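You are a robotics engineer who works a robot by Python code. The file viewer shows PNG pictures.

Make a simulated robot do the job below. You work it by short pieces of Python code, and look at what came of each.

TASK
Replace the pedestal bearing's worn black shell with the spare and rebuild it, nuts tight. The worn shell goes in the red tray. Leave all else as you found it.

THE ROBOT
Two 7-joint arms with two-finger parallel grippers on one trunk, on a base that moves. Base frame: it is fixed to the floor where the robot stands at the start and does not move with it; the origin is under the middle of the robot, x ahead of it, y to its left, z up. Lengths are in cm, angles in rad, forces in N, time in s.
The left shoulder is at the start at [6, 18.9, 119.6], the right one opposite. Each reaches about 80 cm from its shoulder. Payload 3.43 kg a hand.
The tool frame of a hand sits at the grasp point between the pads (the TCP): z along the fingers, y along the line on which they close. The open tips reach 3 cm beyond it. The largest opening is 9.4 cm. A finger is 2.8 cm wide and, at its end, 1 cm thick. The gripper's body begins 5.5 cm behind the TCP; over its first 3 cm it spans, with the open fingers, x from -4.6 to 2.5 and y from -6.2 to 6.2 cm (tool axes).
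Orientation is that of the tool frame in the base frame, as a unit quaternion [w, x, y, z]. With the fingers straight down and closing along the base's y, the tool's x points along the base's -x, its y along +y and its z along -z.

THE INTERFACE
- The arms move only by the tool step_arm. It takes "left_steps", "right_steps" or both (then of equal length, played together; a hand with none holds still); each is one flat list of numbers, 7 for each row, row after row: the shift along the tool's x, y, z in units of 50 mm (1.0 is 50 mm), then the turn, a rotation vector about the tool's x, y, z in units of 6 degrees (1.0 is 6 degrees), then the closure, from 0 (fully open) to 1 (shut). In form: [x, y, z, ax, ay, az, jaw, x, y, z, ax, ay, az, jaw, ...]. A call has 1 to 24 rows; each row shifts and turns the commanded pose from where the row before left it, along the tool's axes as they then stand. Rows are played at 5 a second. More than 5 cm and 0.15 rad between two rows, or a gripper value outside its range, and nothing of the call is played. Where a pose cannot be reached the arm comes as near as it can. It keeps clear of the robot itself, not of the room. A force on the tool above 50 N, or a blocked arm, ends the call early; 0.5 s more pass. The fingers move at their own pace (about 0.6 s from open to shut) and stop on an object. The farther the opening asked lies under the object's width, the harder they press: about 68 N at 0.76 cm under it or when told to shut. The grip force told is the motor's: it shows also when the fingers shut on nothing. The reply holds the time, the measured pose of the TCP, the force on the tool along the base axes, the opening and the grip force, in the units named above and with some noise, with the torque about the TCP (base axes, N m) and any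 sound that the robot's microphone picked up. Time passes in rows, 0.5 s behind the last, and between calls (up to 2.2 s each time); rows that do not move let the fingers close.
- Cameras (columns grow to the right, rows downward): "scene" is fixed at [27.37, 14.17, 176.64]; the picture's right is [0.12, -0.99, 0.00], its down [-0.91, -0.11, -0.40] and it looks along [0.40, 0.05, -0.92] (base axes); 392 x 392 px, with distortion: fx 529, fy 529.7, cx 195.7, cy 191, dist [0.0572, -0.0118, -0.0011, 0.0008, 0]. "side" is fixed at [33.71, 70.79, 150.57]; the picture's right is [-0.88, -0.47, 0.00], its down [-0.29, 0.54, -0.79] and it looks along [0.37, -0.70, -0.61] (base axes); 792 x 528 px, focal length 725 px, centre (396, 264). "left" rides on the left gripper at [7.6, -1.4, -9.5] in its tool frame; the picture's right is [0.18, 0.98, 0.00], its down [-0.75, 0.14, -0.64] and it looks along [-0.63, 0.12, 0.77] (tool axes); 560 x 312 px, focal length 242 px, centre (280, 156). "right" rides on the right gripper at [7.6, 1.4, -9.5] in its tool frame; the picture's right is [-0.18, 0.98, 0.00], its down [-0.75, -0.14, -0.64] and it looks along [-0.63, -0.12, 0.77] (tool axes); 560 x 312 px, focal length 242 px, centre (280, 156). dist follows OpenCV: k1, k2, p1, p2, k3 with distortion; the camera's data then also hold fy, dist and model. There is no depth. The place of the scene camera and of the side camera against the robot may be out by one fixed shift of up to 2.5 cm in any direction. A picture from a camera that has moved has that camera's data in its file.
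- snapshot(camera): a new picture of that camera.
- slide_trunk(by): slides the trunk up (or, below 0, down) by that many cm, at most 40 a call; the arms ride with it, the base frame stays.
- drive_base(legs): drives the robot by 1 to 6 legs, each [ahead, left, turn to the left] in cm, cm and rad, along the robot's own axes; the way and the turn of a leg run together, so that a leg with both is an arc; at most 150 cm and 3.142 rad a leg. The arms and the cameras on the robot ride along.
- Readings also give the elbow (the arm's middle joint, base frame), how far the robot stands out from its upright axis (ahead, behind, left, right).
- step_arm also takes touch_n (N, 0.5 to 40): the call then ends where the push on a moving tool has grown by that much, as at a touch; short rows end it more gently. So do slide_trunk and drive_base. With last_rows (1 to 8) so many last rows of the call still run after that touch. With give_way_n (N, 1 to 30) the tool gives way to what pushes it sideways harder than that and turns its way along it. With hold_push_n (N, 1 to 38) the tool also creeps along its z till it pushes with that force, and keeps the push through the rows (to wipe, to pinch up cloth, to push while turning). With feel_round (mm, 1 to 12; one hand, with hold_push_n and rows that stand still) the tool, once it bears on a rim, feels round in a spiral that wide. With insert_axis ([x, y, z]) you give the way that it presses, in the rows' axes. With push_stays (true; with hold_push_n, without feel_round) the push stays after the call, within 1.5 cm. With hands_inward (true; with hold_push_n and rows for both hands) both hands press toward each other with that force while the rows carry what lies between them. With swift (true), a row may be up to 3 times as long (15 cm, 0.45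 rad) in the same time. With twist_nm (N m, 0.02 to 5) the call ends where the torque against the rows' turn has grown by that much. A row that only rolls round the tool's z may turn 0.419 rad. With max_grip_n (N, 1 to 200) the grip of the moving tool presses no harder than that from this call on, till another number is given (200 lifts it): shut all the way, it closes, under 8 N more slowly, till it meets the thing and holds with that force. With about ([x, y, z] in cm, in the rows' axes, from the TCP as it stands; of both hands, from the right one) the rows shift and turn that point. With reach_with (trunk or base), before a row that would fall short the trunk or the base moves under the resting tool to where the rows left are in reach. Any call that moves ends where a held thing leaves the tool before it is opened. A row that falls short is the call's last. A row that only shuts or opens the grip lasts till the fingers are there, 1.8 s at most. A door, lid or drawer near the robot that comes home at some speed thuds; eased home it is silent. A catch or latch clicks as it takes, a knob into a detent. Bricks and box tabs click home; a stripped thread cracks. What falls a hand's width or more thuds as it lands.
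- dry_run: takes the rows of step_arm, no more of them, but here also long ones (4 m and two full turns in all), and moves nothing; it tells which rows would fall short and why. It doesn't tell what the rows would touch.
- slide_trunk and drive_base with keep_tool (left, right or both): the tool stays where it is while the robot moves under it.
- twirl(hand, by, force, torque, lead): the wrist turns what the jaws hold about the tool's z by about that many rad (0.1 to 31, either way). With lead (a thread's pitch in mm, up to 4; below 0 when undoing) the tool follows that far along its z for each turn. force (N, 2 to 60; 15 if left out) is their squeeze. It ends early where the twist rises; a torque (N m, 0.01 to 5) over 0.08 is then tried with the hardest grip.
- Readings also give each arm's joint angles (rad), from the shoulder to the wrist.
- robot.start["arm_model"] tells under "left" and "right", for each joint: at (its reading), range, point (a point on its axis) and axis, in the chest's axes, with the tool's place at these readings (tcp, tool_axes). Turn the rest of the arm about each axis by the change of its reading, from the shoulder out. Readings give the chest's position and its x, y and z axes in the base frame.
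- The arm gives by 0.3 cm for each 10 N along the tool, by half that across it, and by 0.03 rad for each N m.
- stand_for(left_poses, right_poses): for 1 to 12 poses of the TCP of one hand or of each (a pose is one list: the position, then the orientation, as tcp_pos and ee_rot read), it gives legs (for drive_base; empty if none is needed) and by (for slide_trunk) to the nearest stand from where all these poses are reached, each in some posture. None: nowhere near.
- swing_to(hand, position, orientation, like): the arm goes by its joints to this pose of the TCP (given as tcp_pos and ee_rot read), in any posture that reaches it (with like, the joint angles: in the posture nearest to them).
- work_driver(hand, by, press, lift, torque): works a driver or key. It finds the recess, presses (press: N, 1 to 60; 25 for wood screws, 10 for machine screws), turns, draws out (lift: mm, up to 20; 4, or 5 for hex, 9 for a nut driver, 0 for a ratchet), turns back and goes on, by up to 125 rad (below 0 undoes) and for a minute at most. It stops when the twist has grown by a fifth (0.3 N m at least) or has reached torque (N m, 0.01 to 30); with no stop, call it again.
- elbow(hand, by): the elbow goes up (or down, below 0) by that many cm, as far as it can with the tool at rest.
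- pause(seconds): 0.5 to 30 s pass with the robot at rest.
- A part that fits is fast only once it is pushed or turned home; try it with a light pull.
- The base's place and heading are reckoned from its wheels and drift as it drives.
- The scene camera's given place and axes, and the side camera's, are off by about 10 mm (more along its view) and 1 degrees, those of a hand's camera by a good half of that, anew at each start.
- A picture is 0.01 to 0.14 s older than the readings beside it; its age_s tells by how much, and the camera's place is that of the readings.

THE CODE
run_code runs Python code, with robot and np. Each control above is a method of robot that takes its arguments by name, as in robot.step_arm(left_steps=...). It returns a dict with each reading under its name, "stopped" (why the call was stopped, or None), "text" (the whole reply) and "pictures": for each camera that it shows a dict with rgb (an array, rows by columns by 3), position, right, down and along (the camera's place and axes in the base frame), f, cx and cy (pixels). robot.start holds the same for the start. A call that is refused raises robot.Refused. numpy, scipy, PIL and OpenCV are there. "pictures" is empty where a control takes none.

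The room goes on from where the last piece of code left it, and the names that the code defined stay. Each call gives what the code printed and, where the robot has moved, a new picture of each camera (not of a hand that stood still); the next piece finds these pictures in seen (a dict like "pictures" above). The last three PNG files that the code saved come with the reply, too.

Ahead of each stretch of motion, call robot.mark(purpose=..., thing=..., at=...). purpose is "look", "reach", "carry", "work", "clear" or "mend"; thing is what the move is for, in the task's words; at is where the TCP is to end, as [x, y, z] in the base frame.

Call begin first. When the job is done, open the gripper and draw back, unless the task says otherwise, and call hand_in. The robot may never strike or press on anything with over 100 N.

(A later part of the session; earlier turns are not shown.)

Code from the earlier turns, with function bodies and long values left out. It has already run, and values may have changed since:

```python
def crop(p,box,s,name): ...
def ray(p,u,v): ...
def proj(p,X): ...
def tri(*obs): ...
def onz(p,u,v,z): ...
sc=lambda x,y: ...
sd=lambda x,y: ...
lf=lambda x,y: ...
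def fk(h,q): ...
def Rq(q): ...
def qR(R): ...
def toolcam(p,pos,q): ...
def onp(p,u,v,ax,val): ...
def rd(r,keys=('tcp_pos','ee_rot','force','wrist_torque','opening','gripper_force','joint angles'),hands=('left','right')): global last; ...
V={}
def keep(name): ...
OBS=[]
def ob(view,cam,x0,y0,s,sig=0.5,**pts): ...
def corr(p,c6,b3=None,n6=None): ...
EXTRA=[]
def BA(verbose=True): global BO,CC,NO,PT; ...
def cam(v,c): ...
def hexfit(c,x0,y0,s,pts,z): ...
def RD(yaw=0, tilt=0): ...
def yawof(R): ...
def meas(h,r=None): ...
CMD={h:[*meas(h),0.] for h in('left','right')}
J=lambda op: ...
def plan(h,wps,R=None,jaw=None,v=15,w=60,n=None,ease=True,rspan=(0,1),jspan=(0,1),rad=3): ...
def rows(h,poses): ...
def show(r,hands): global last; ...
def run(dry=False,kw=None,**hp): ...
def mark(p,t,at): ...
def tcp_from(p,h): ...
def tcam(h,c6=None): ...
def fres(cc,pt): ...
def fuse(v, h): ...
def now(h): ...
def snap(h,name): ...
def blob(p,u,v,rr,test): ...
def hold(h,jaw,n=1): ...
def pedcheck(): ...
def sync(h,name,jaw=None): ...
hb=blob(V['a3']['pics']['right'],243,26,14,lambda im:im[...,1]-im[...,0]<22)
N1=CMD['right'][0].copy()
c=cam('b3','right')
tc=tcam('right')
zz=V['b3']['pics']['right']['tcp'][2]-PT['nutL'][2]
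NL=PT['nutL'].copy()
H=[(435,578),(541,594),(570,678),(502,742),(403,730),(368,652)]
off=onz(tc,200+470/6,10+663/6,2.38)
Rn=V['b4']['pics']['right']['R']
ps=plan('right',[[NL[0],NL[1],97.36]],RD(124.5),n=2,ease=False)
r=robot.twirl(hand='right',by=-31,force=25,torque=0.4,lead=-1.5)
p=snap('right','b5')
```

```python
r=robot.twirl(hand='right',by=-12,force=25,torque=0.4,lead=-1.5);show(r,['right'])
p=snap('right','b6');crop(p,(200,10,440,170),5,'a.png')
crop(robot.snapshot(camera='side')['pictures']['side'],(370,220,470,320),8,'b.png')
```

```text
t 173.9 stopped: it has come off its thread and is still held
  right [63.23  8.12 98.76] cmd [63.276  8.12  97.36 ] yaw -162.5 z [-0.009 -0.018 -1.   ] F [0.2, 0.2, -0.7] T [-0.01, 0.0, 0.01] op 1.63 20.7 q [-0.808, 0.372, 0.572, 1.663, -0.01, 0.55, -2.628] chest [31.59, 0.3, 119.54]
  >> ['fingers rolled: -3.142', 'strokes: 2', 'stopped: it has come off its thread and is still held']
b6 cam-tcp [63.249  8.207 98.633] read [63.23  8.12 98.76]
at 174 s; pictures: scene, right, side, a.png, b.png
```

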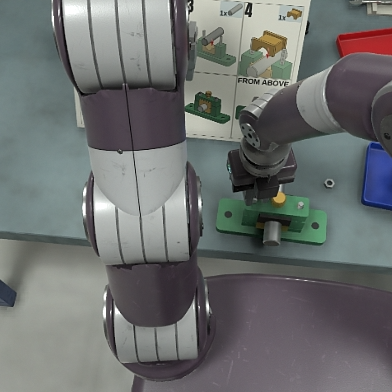

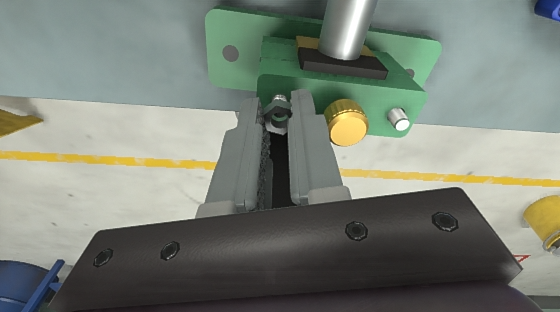

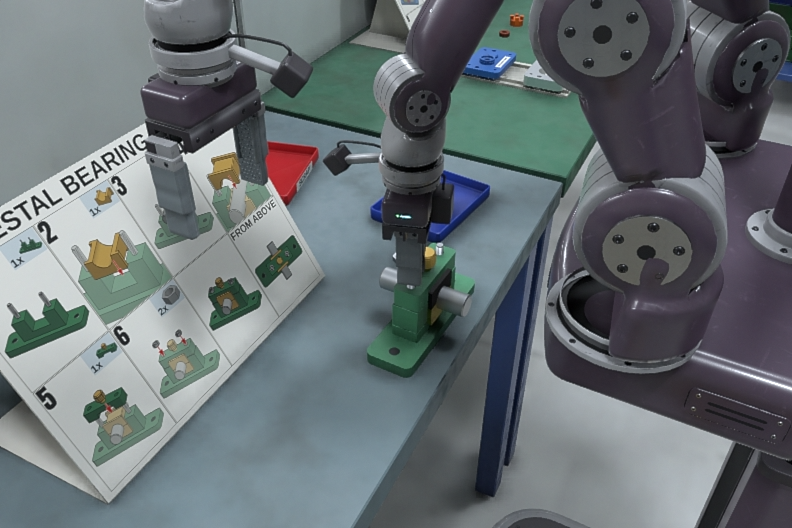

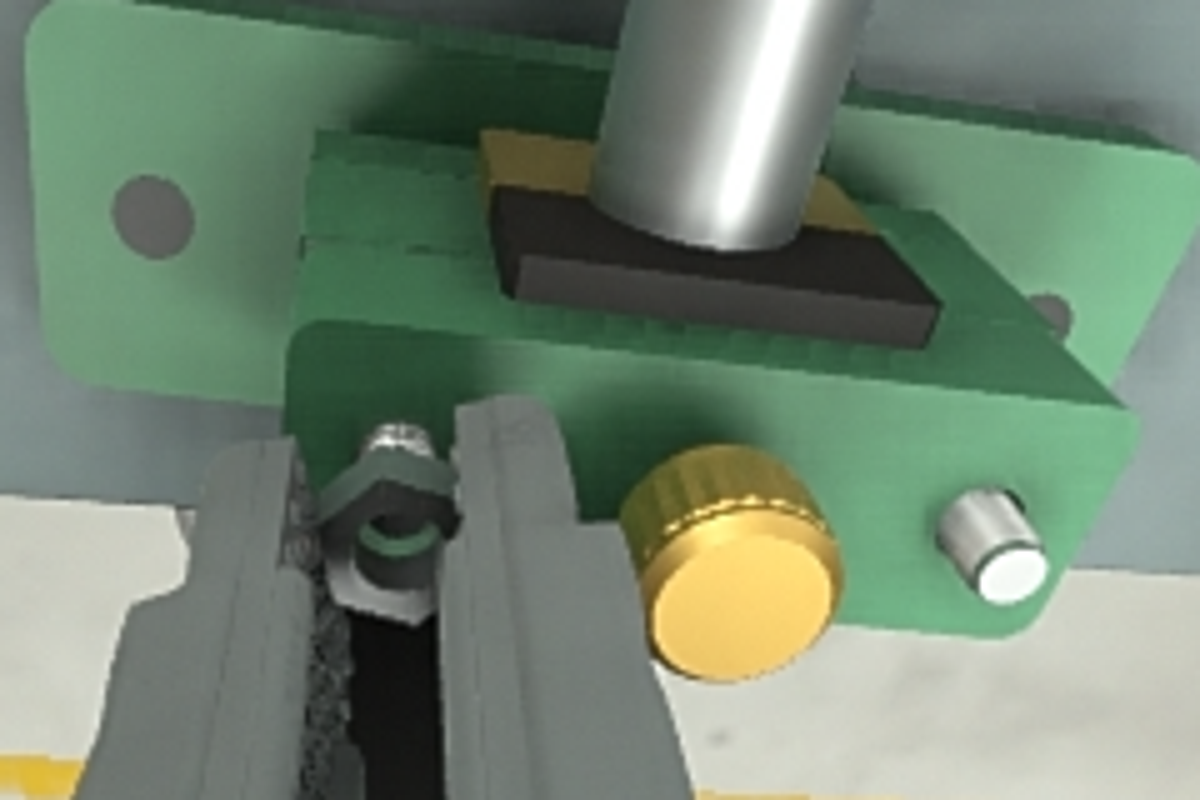

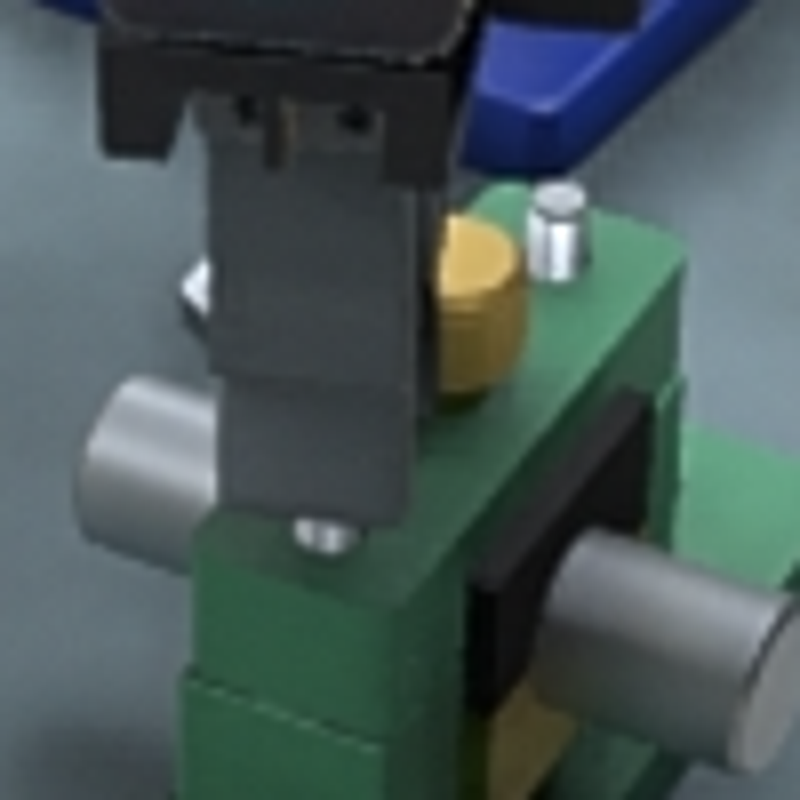

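```python
ob('b6','right',200,10,5,0.3,holeL=(153,216),knob=(742,606),studR=(1012,576),wFL=(523,255),wFR=(941,306))
ob('b5','right',200,10,6,0.3,holeL=(177,276),wFL=(630,332),wFR=(1147,393))
ob('a7','right',120,40,6,0.4,wFL=(296,135),wFR=(840,110))
ob('b4','right',200,10,6,0.3,knob=(612,346),nutL=(470,663))
ob('s0','side',370,220,8,0.4,studR=(559,197))
sync('right','b6',1.0)
N2=np.array([77.3,-6.8,0])
mark('carry','left nut',[77.3,-6.8,88.2])
p0=CMD['right'][0]
r=run(right=plan('right',[p0+[0,0,3.5],[74.5,-3.8,101.5],N2+[0,0,95],N2+[0,0,89.0]],RD(130),v=10,rspan=(.1,.92),rad=2))
r=run(right=plan('right',[N2+[0,0,87.85]],n=7,ease=False),kw=dict(touch_n=3))
p=snap('right','c1');crop(p,(200,10,400,170),6,'b.png')
```

```text
t 177.8 stopped: None
  right [77.26 -6.87 89.02] cmd [77.3 -6.8 89. ] yaw 130.2 z [-0.002 -0.004 -1.   ] F [0.3, -0.7, 0.8] T [0.0, -0.02, -0.01] op 1.59 68.0 q [-0.288, 0.716, 0.581, 1.4, -0.002, 0.447, -1.981] chest [31.65, 0.18, 119.51]
  >> ["right joints allow a turn about the tool's z of: [4.887, -0.873]"]
t 179.7 stopped: stopped in row 7 (right hand): the force on the tool changed by as much as was asked; the commanded pose now lies on the row's line, as far along as the tool got
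  right [77.33 -6.74 88.07] cmd [77.33 -6.74 88.07] yaw 130.2 z [-0.002 -0.004 -1.   ] F [-0.4, 1.1, -0.3] T [0.0, -0.01, -0.01] op 1.59 68.1 q [-0.29, 0.738, 0.585, 1.386, -0.002, 0.436, -1.981] chest [31.65, 0.19, 119.51]
  >> ["right joints allow a turn about the tool's z of: [4.887, -0.873]", "stopped in row 7 (right hand): the force on the tool changed by as much as was asked; the commanded pose now lies on the row's line, as far along as the tool got"]
c1 cam-tcp [77.327 -6.93  88.11 ] read [77.33 -6.74 88.07]
at 180 s; pictures: scene, right, side, b.png
```

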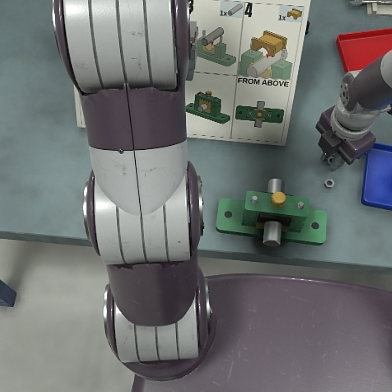

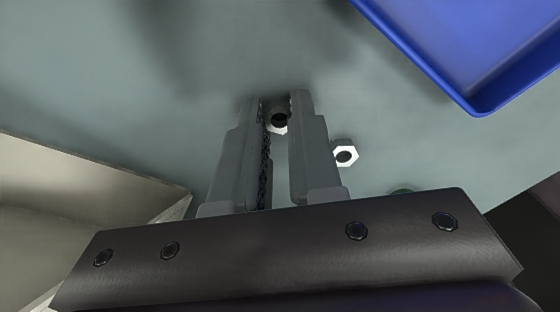

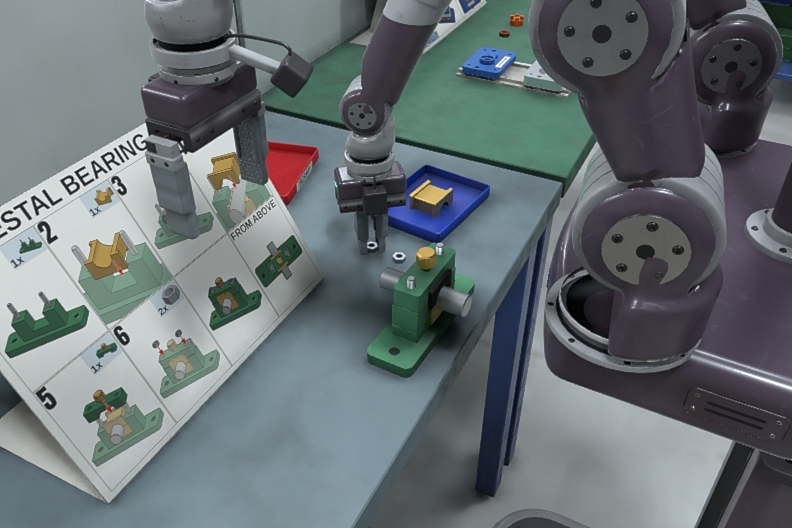

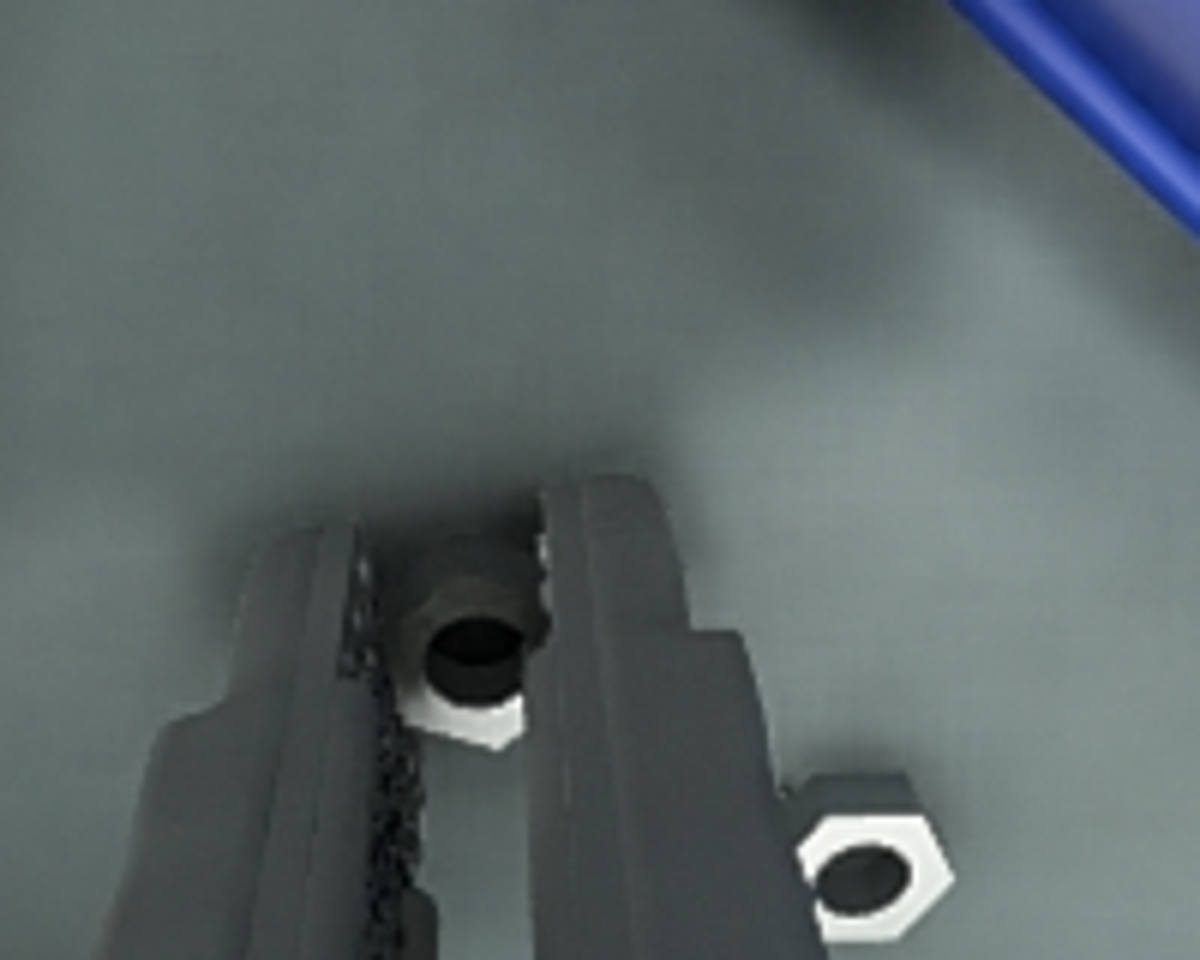

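```python
BA(False);print({n:PT[n] for n in('nutL','nutR','knob','studR','wFL','wFR','holeL','holeR')})
sync('right','c1');CMD['right'][1]=RD(130);N2=CMD['right'][0].copy()
mark('clear','left nut',[72,-14,101])
r=run(right=hold('right',J(2.9),1))
p=snap('right','c2');crop(p,(200,10,400,180),6,'b.png')
CMD['left'][0]=meas('left')[0];CMD['left'][1]=meas('left')[1]
KN=PT['knob'].copy()
mark('reach','bearing cap',[KN[0],KN[1],97.7])
r=run(right=plan('right',[N2+[0,0,8],[72,-14,101]],RD(95),J(7.0),n=14,rspan=(.2,1),jspan=(.25,.9)),
      left=plan('left',[[63,9,108],[62.5,5.5,104]],RD(-15),J(5.0),n=14,rad=5))
p=snap('left','c3');c=cam('c3','left')
for n in('knob','studR','holeL','holeR'):print(n,(proj(c,PT[n])-[150,10])*5)
crop(p,(150,10,400,170),5,'a.png')
```

```text
{'nutL': array([63.264,  8.074, 94.989]), 'nutR': array([63.112,  0.28 , 95.   ]), 'knob': array([63.215,  4.226, 96.804]), 'studR': array([63.092,  0.366, 95.449]), 'wFL': array([65.616,  6.837, 93.237]), 'wFR': array([65.404,  1.33 , 92.886]), 'holeL': array([63.332, 12.195, 86.672]), 'holeR': array([63.047, -3.81 , 86.672])}
t 180.2 stopped: None
  right [77.29 -6.81 88.28] cmd [77.328 -6.835 88.09 ] yaw 130.2 z [ 0.004 -0.002 -1.   ] F [-0.4, 0.0, 0.7] T [0.0, 0.03, 0.01] op 2.84 0.0 q [-0.291, 0.731, 0.588, 1.393, -0.005, 0.424, -1.974] chest [31.64, 0.19, 119.51]
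  >> ["right joints allow a turn about the tool's z of: [4.887, -0.873]"]
c2 cam-tcp [77.254 -6.855 88.118] read [77.29 -6.81 88.28]
t 184.3 stopped: None
  right [ 71.91 -14.09 101.02] cmd [ 72. -14. 101.] yaw 95.1 z [ 0.001  0.004 -1.   ] F [0.5, -0.2, 0.3] T [0.0, -0.05, -0.01] op 6.9 0.0 q [-0.134, 0.243, 0.586, 1.777, 0.003, 0.536, -1.529] chest [31.54, 0.08, 119.59]
  left [ 62.43   5.18 104.16] cmd [ 62.5   5.5 104. ] yaw -14.8 z [-0.002  0.002 -1.   ] F [0.6, -0.6, -0.1] T [-0.02, 0.02, 0.01] op 5.08 0.0 q [-0.508, 0.255, 0.188, 2.264, -0.002, 0.435, 0.25] chest [31.54, 0.08, 119.59]
  >> ["left joints allow a turn about the tool's z of: [3.142, -2.793]", "right joints allow a turn about the tool's z of: [4.538, -1.396]"]
c3 cam-tcp [ 62.41    5.2   104.167] read [ 62.43   5.18 104.16]
knob [633.242 441.962]
studR [394.838 413.31 ]
holeL [1012.54   201.549]
holeR [271.692 247.591]
at 184 s; pictures: scene, right, left, side, b.png, a.png
```

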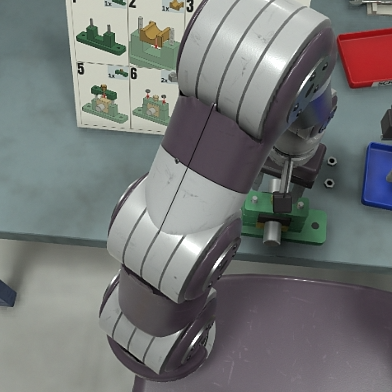

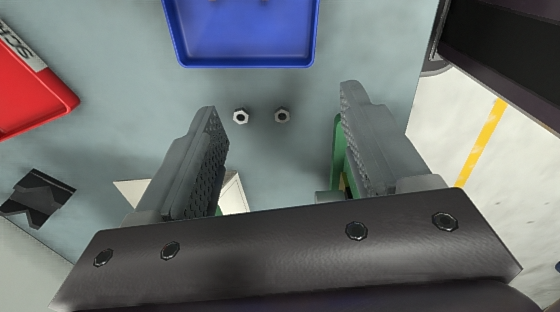

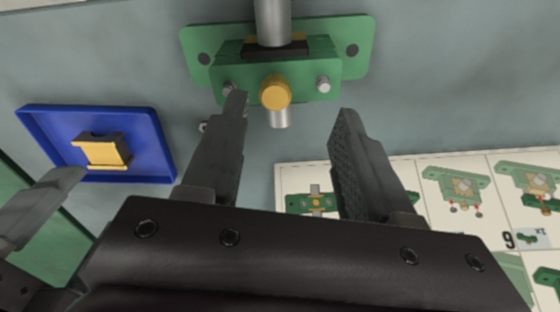

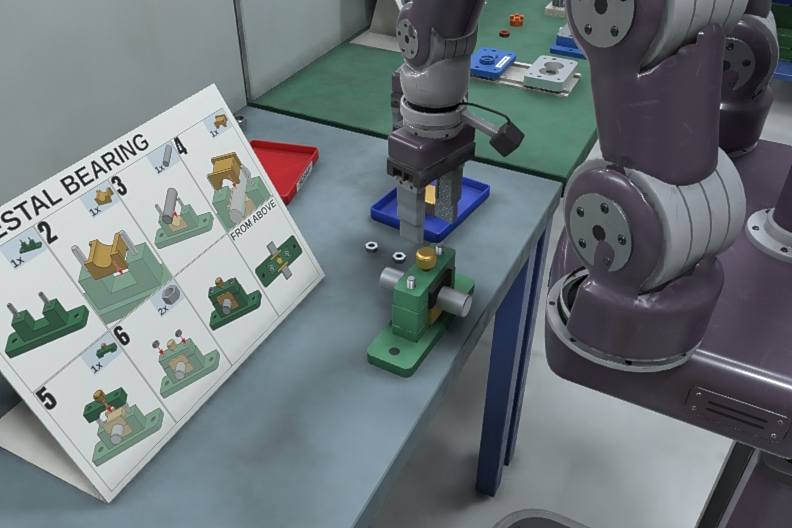

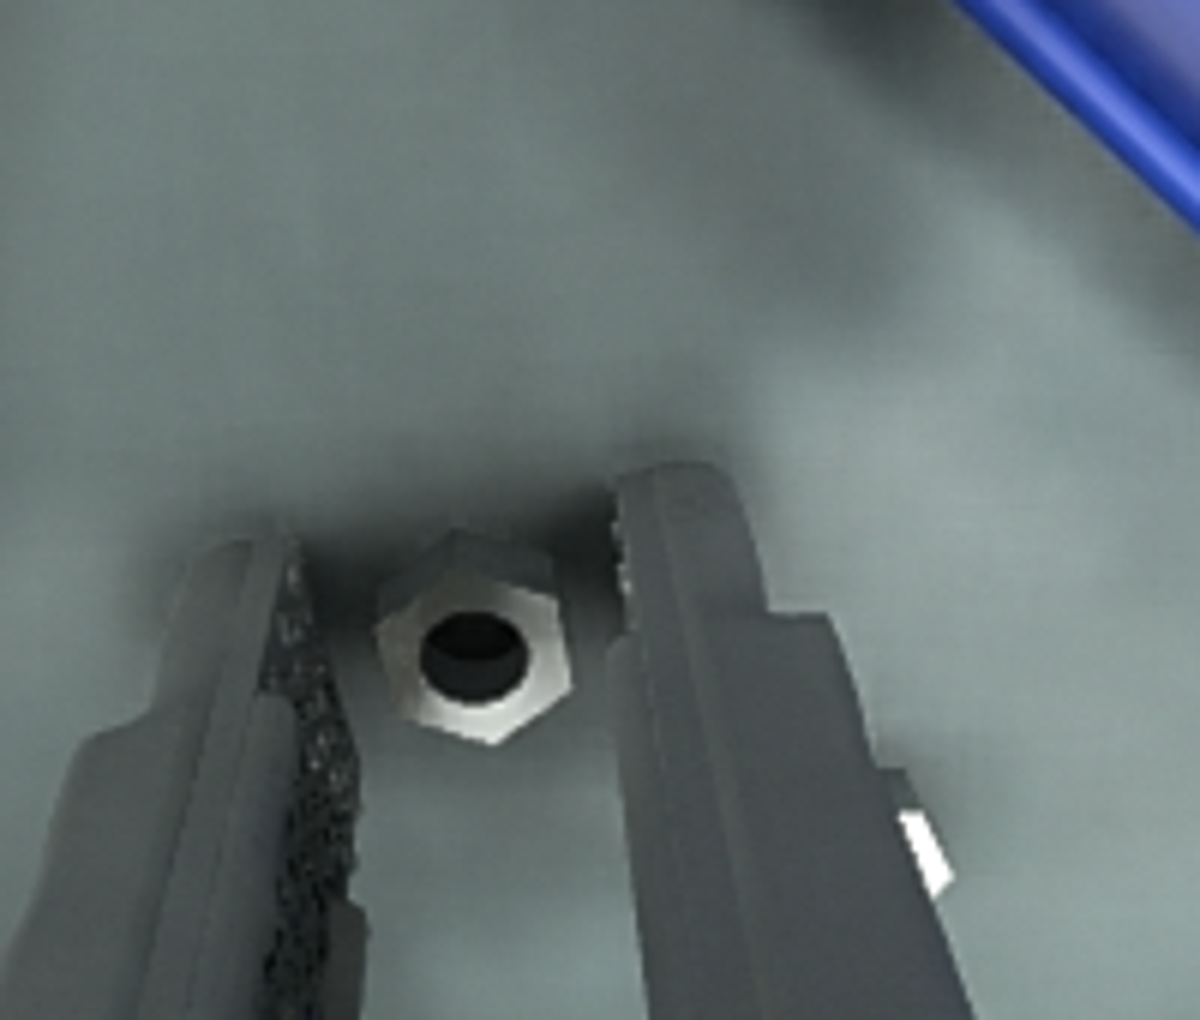

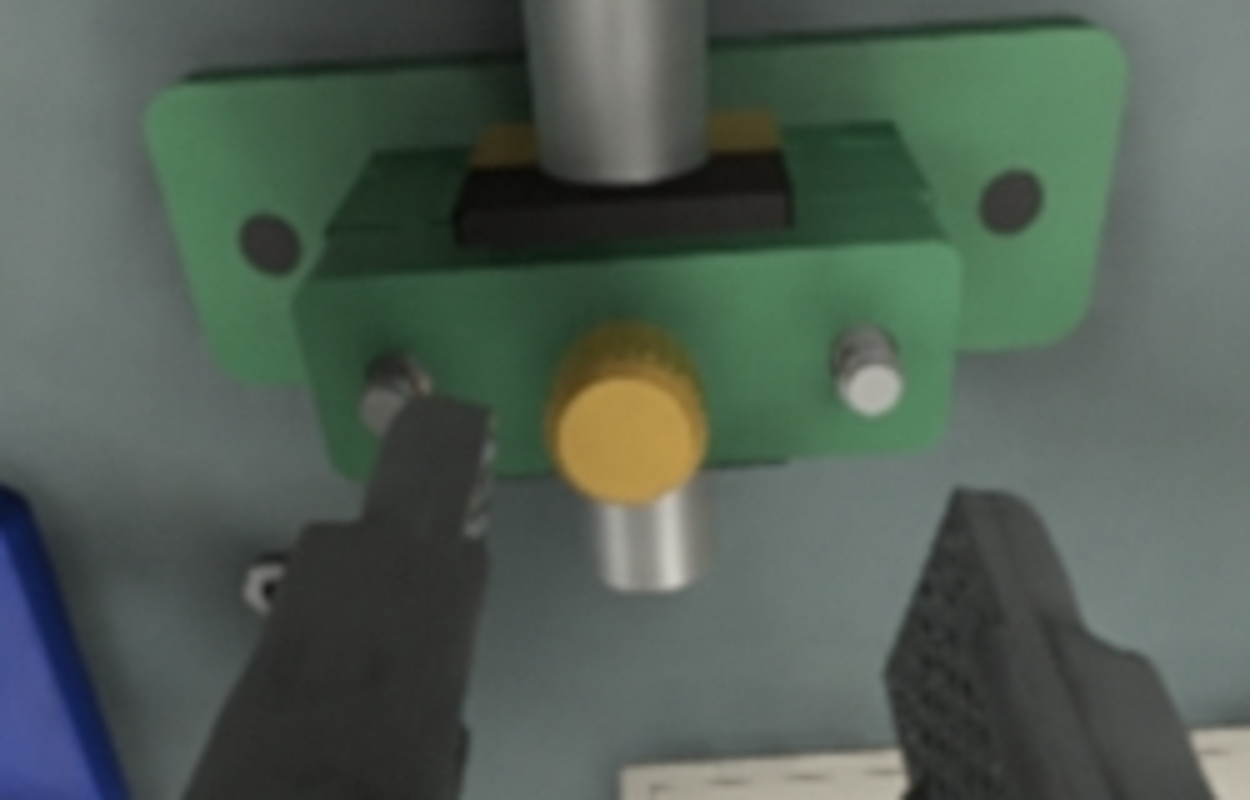

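```python
V['c3r']=None;pr=snap('right','c3r')
ob('c3','left',150,10,5,0.3,knob=(628,441),holeL=(1011,202),holeR=(270,244),studL=(873,389))
ob('c3','left',150,10,5,0.5,boardR=(622,768),studR=(392,411))
FINGL=[(5.08,-1,1,150+492/5,10+407/5,.5),(5.08,1,1,150+955/5,10+488/5,.5),(5.08,1,-1,150+884/5,10+680/5,1)]
def fresL(cc,pt):
    c=tcam('left',cc['left']);xf,zf,dy=1.35,2.89,.08;R=[]
    for op,s,nr,u,v,sg in FINGL:R+=list((proj(c,[nr*xf+.03,s*(op/2+dy),zf-(.08 if nr>0 else 0)])-[u,v])/(sg*1.5))
    return R
EXTRA.append(fresL)
OBS[:]=[o for o in OBS if not(o[0]=='a7' and o[2]=='wFR')]
BA()
KN=PT['knob'].copy();print(onz(cam('c3','left'),150+628/5,10+441/5,KN[2]),NO['c3','left'])
sync('left','c3');CMD['left'][0]+=NO['c3','left'][:3]
r=run(left=plan('left',[[KN[0],KN[1],101.2],[KN[0],KN[1],97.9]],RD(-1.1),J(3.7),n=9,rspan=(0,.6),jspan=(0,.4),rad=1.2),kw=dict(touch_n=6))
p=snap('left','c4');c=cam('c4','left')
for n in('knob','studR','holeL','holeR'):print(n,(proj(c,PT[n])-[150,10])*5)
crop(p,(150,10,400,190),5,'a.png')
```

```text
c3r cam-tcp [ 71.929 -14.119 101.032] read [ 71.91 -14.09 101.02]
right [ 0.085  0.197  0.362 -0.008 -0.005  0.005] [0.028 0.052 0.062 0.002 0.002 0.001]
left [-0.514  0.035  0.239 -0.002 -0.007 -0.001] [0.046 0.047 0.086 0.003 0.002 0.002]
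scene [ 0.765  1.044 -1.565  0.016 -0.005  0.002] [0.477 0.508 0.362 0.005 0.005 0.004]
side [ 1.541 -0.152  1.091  0.001  0.002 -0.001] [0.302 0.311 0.288 0.003 0.003 0.003]
{'s0': array([-0.535,  0.07 ,  0.002]), 's1': array([-0.238, -0.004,  0.   ])}
nutL [63.26   8.067 94.956] [0.021 0.025 0.072]
nutR [63.106  0.278 94.967] [0.021 0.022 0.072]
knob [63.214  4.218 96.77 ] [0.019 0.02  0.068]
holeL [63.341 12.185 86.635] [0.03  0.033 0.085]
holeR [63.034 -3.809 86.634] [0.022 0.024 0.085]
shaft [57.301  4.266 90.485] [0.046 0.043 0.093]
spFL [ 77.303 -18.948  87.832] [0.129 0.085 0.171]
spFR [ 76.588 -24.382  88.107] [0.14  0.114 0.185]
spNR [ 71.745 -23.9    88.056] [0.111 0.105 0.175]
spNL [ 72.391 -18.395  87.908] [0.102 0.076 0.161]
spNRb [ 71.771 -23.899  85.466] [0.126 0.119 0.214]
spNLb [ 72.29  -18.384  85.573] [0.107 0.081 0.179]
boardR [79.814  2.313 85.407] [0.057 0.057 0.099]
boardL [79.223 44.297 85.421] [0.136 0.146 0.11 ]
boardTR [ 94.833   2.501 111.533] [0.74  0.643 0.407]
studR [63.094  0.358 95.406] [0.028 0.036 0.078]
wFL [65.618  6.829 93.193] [0.028 0.023 0.087]
wFR [65.507  1.448 93.082] [0.452 0.667 1.272]
cost 38.89795534746275 [(('s0', 'side', 'boardR'), [0.4, -1.4])]
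[63.212  4.201 96.77 ] [ 0.022  0.021  0.009  0.    -0.     0.   ]
t 187.4 stopped: None
  left [63.34  4.31 97.98] cmd [63.214  4.218 97.9  ] yaw -1.5 z [ 0.002 -0.002 -1.   ] F [0.1, -0.5, 0.4] T [0.02, 0.0, 0.02] op 3.7 0.0 q [-0.52, 0.428, 0.281, 2.183, 0.002, 0.244, 0.492] chest [31.57, 0.07, 119.59]
  >> ["left joints allow a turn about the tool's z of: [3.491, -2.443]"]
c4 cam-tcp [63.236  4.214 97.809] read [63.34  4.31 97.98]
knob [703.304 632.275]
studR [361.087 506.797]
holeL [1129.998  363.051]
holeR [206.145 196.897]
at 187 s; pictures: scene, left, side, a.png
```

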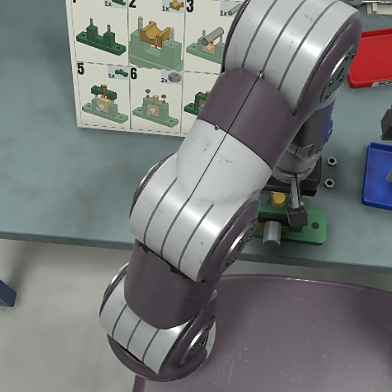

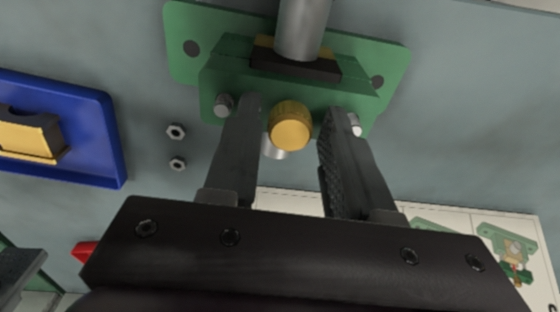

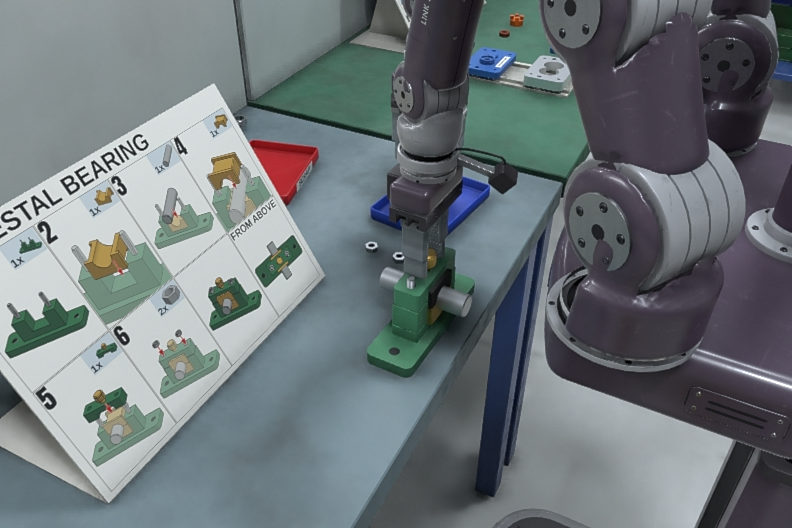

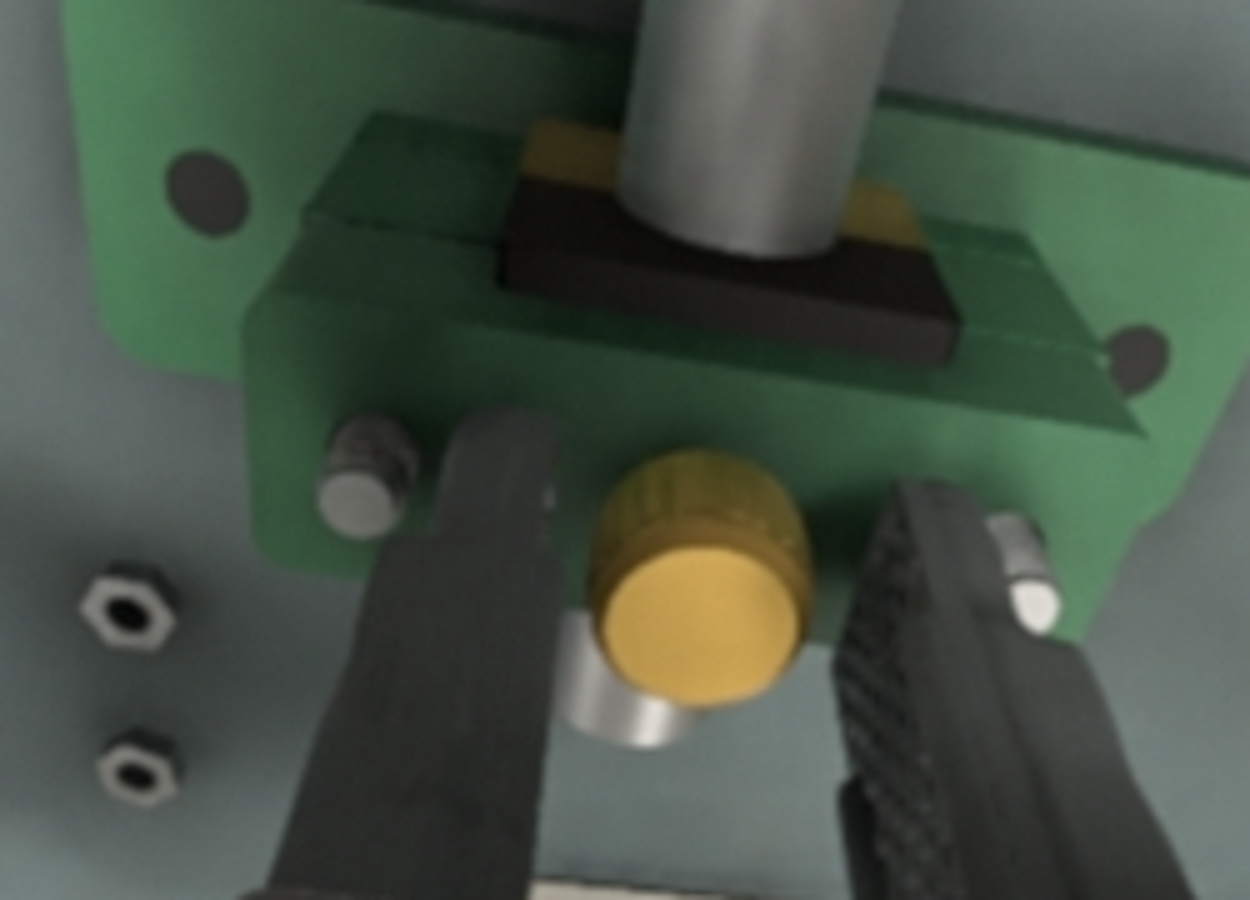

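```python
mark('carry','bearing cap',[KN[0],KN[1],102.9])
r=run(left=hold('left',1.0,1))
p=snap('left','c5');crop(p,(150,10,400,190),5,'a.png');CAP0=[x.copy() if hasattr(x,'copy') else x for x in CMD['left']]
r=run(left=plan('left',[CMD['left'][0]+[0,0,4.8]],n=10),kw=dict(touch_n=18))
p=snap('left','c6');crop(p,(150,10,400,190),5,'b.png')
q=robot.snapshot(camera='side')['pictures']['side'];V['c6']['pics']['side']=q
crop(q,(370,200,490,340),7,'c.png')
```

```text
t 187.9 stopped: None
  left [63.23  4.17 98.  ] cmd [63.214  4.218 97.9  ] yaw -1.1 z [ 0.002 -0.    -1.   ] F [0.3, -2.2, 1.0] T [0.08, 0.04, 0.02] op 2.33 68.0 q [-0.522, 0.428, 0.281, 2.183, -0.002, 0.246, 0.501] chest [31.55, 0.03, 119.6]
  >> ["left joints allow a turn about the tool's z of: [3.491, -2.443]"]
c5 cam-tcp [63.17   4.214 97.855] read [63.23  4.17 98.  ]
t 190.6 stopped: None
  left [ 63.24   4.22 102.63] cmd [ 63.214   4.218 102.7  ] yaw -1.1 z [ 0.002 -0.002 -1.   ] F [-1.5, -0.2, -4.6] T [0.01, 0.02, 0.0] op 2.33 67.6 q [-0.522, 0.307, 0.215, 2.215, 0.002, 0.4, 0.499] chest [31.59, 0.08, 119.59]
  >> ["left joints allow a turn about the tool's z of: [3.491, -2.443]"]
c6 cam-tcp [ 63.199   4.23  102.69 ] read [ 63.24   4.22 102.63]
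at 191 s; pictures: scene, left, side, a.png, b.png, c.png
```

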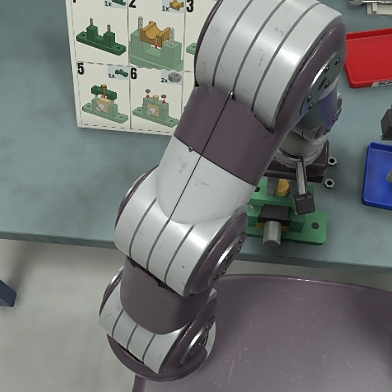

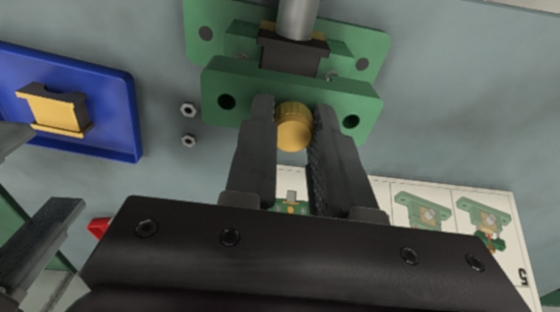

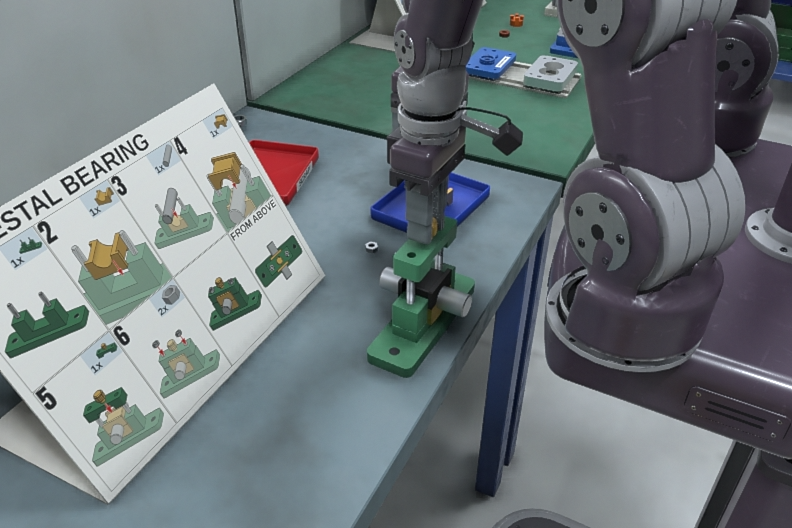

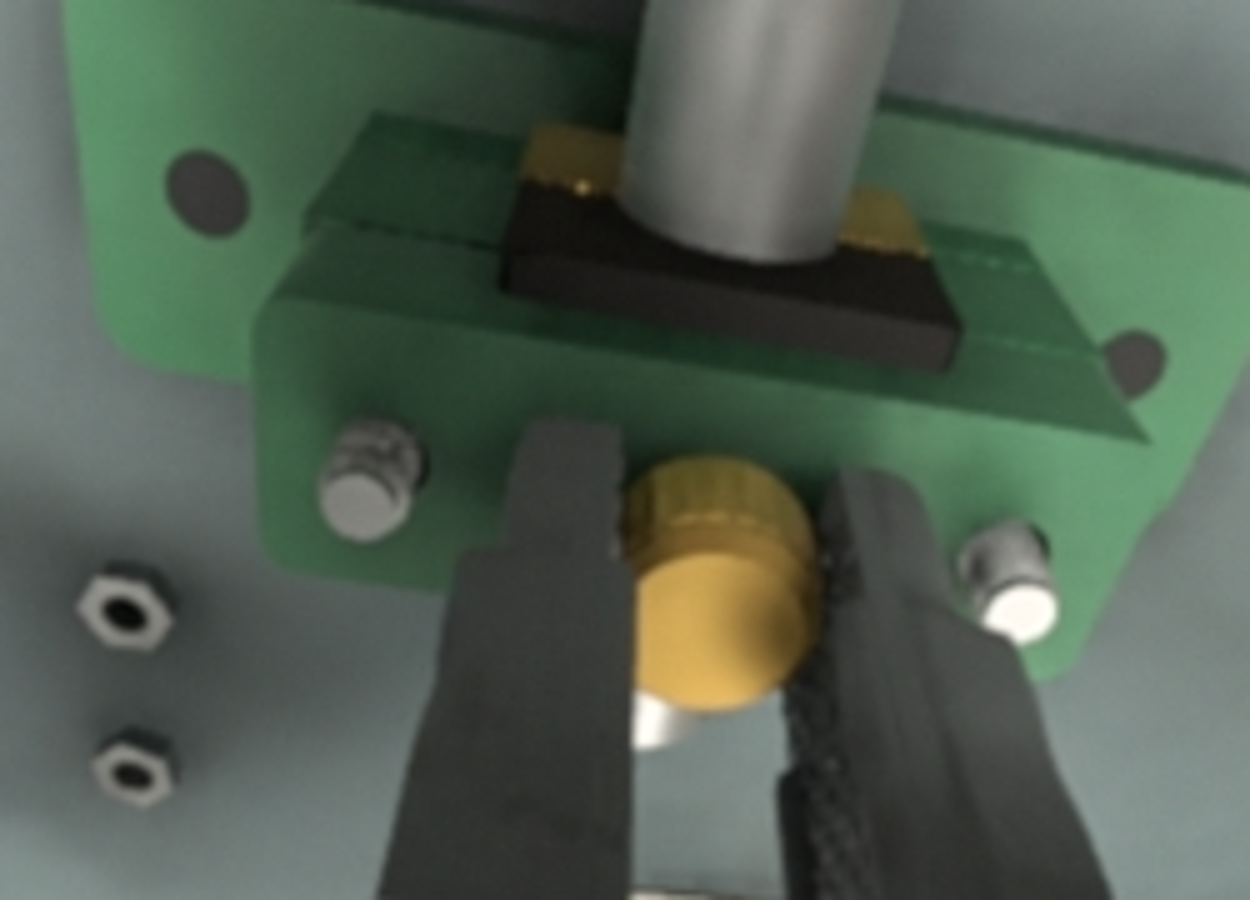

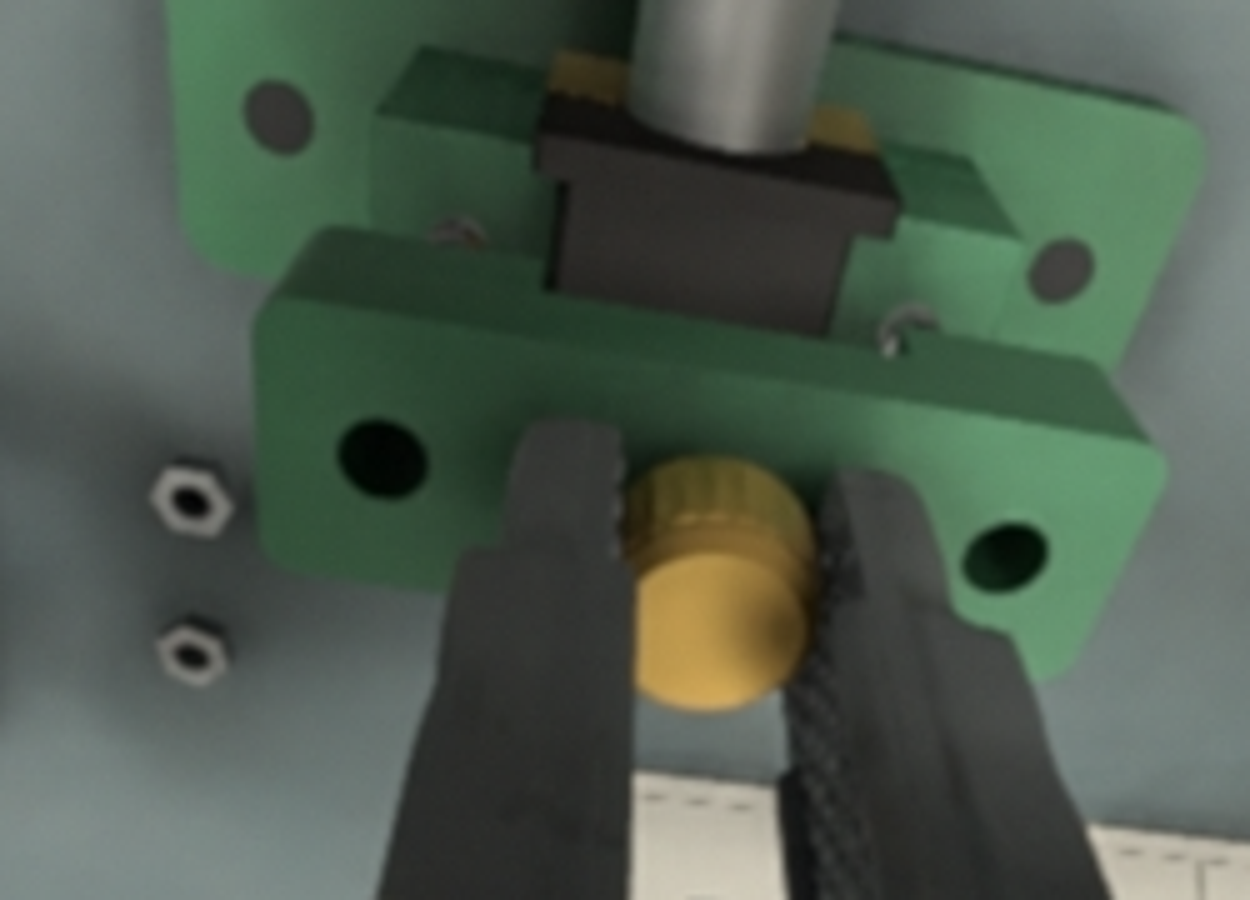

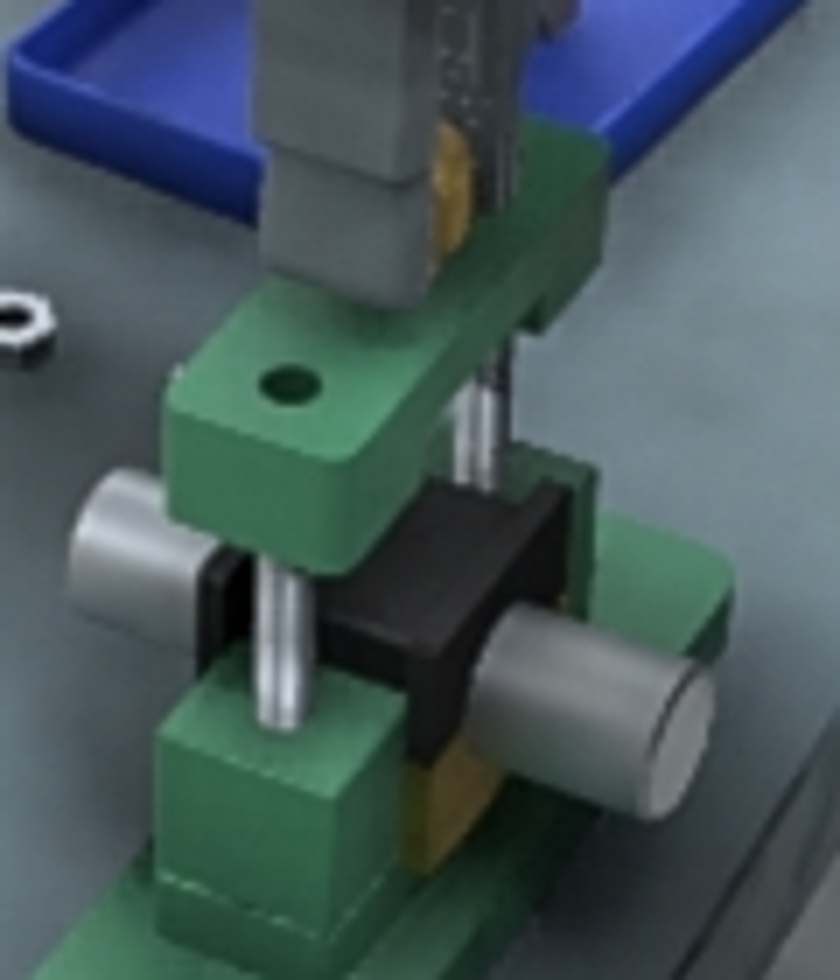

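```python
CAP1=[x.copy() if hasattr(x,'copy') else x for x in CMD['left']]
ob('c4','left',150,10,5,0.3,knob=(701,627),holeR=(207,194),studR=(358,505),n1=(127,613),n2=(137,775))
ob('c5','left',150,10,5,0.3,holeR=(207,194),studR=(360,507),studL=(1020,613),n1=(124,612),n2=(132,775))
ob('c6','left',150,10,5,0.3,holeR=(279,118),holeL=(1061,271),n1=(191,502),n2=(192,655))
ob('b2','right',200,10,6,0.3,n1=(476,660));ob('c1','right',200,10,6,0.3,n1=(863,880));ob('c2','right',200,10,6,0.3,n2=(475,658))
C=(PT['holeL']+PT['holeR'])/2;print(C,np.degrees(np.arctan2(*(PT['holeL']-PT['holeR'])[:2])))
mark('reach','worn black shell',[C[0],C[1],95.1])
pl=plan('left',[CMD['left'][0]+[0,3,1],[66,27,103.7]],n=12)
pr_=plan('right',[[C[0]+.5,C[1]-1,102.5],[C[0],C[1],99.5]],RD(88.9),J(6.6),n=12)
r=run(left=pl+[pl[-1]]*4,right=hold('right',CMD['right'][2],4)+pr_)
p=snap('right','d1');crop(p,(170,0,410,200),5,'a.png')
q=robot.snapshot(camera='side')['pictures']['side'];crop(q,(370,200,490,340),7,'c.png')
```

```text
[63.188  4.188 86.635] 1.0986984951761287
t 195.0 stopped: None
  left [ 65.95  27.07 103.59] cmd [ 66.   27.  103.7] yaw -1.0 z [ 0.002 -0.004 -1.   ] F [-0.2, -0.3, -6.2] T [-0.02, -0.01, 0.02] op 2.33 67.7 q [0.272, 0.267, 0.227, 2.21, 0.009, 0.436, -0.3] chest [31.58, 0.32, 119.53]
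  right [63.08  4.14 99.59] cmd [63.188  4.188 99.5  ] yaw 88.7 z [-0.001 -0.001 -1.   ] F [0.4, 0.0, 0.0] T [0.0, 0.01, -0.02] op 6.58 0.0 q [-0.728, 0.262, 0.609, 1.784, 0.0, 0.489, -0.82] chest [31.58, 0.32, 119.53]
  >> ["left joints allow a turn about the tool's z of: [2.618, -3.316]", "right joints allow a turn about the tool's z of: [3.84, -2.094]"]
d1 cam-tcp [63.133  4.092 99.51 ] read [63.08  4.14 99.59]
at 195 s; pictures: scene, right, left, side, a.png, c.png
```

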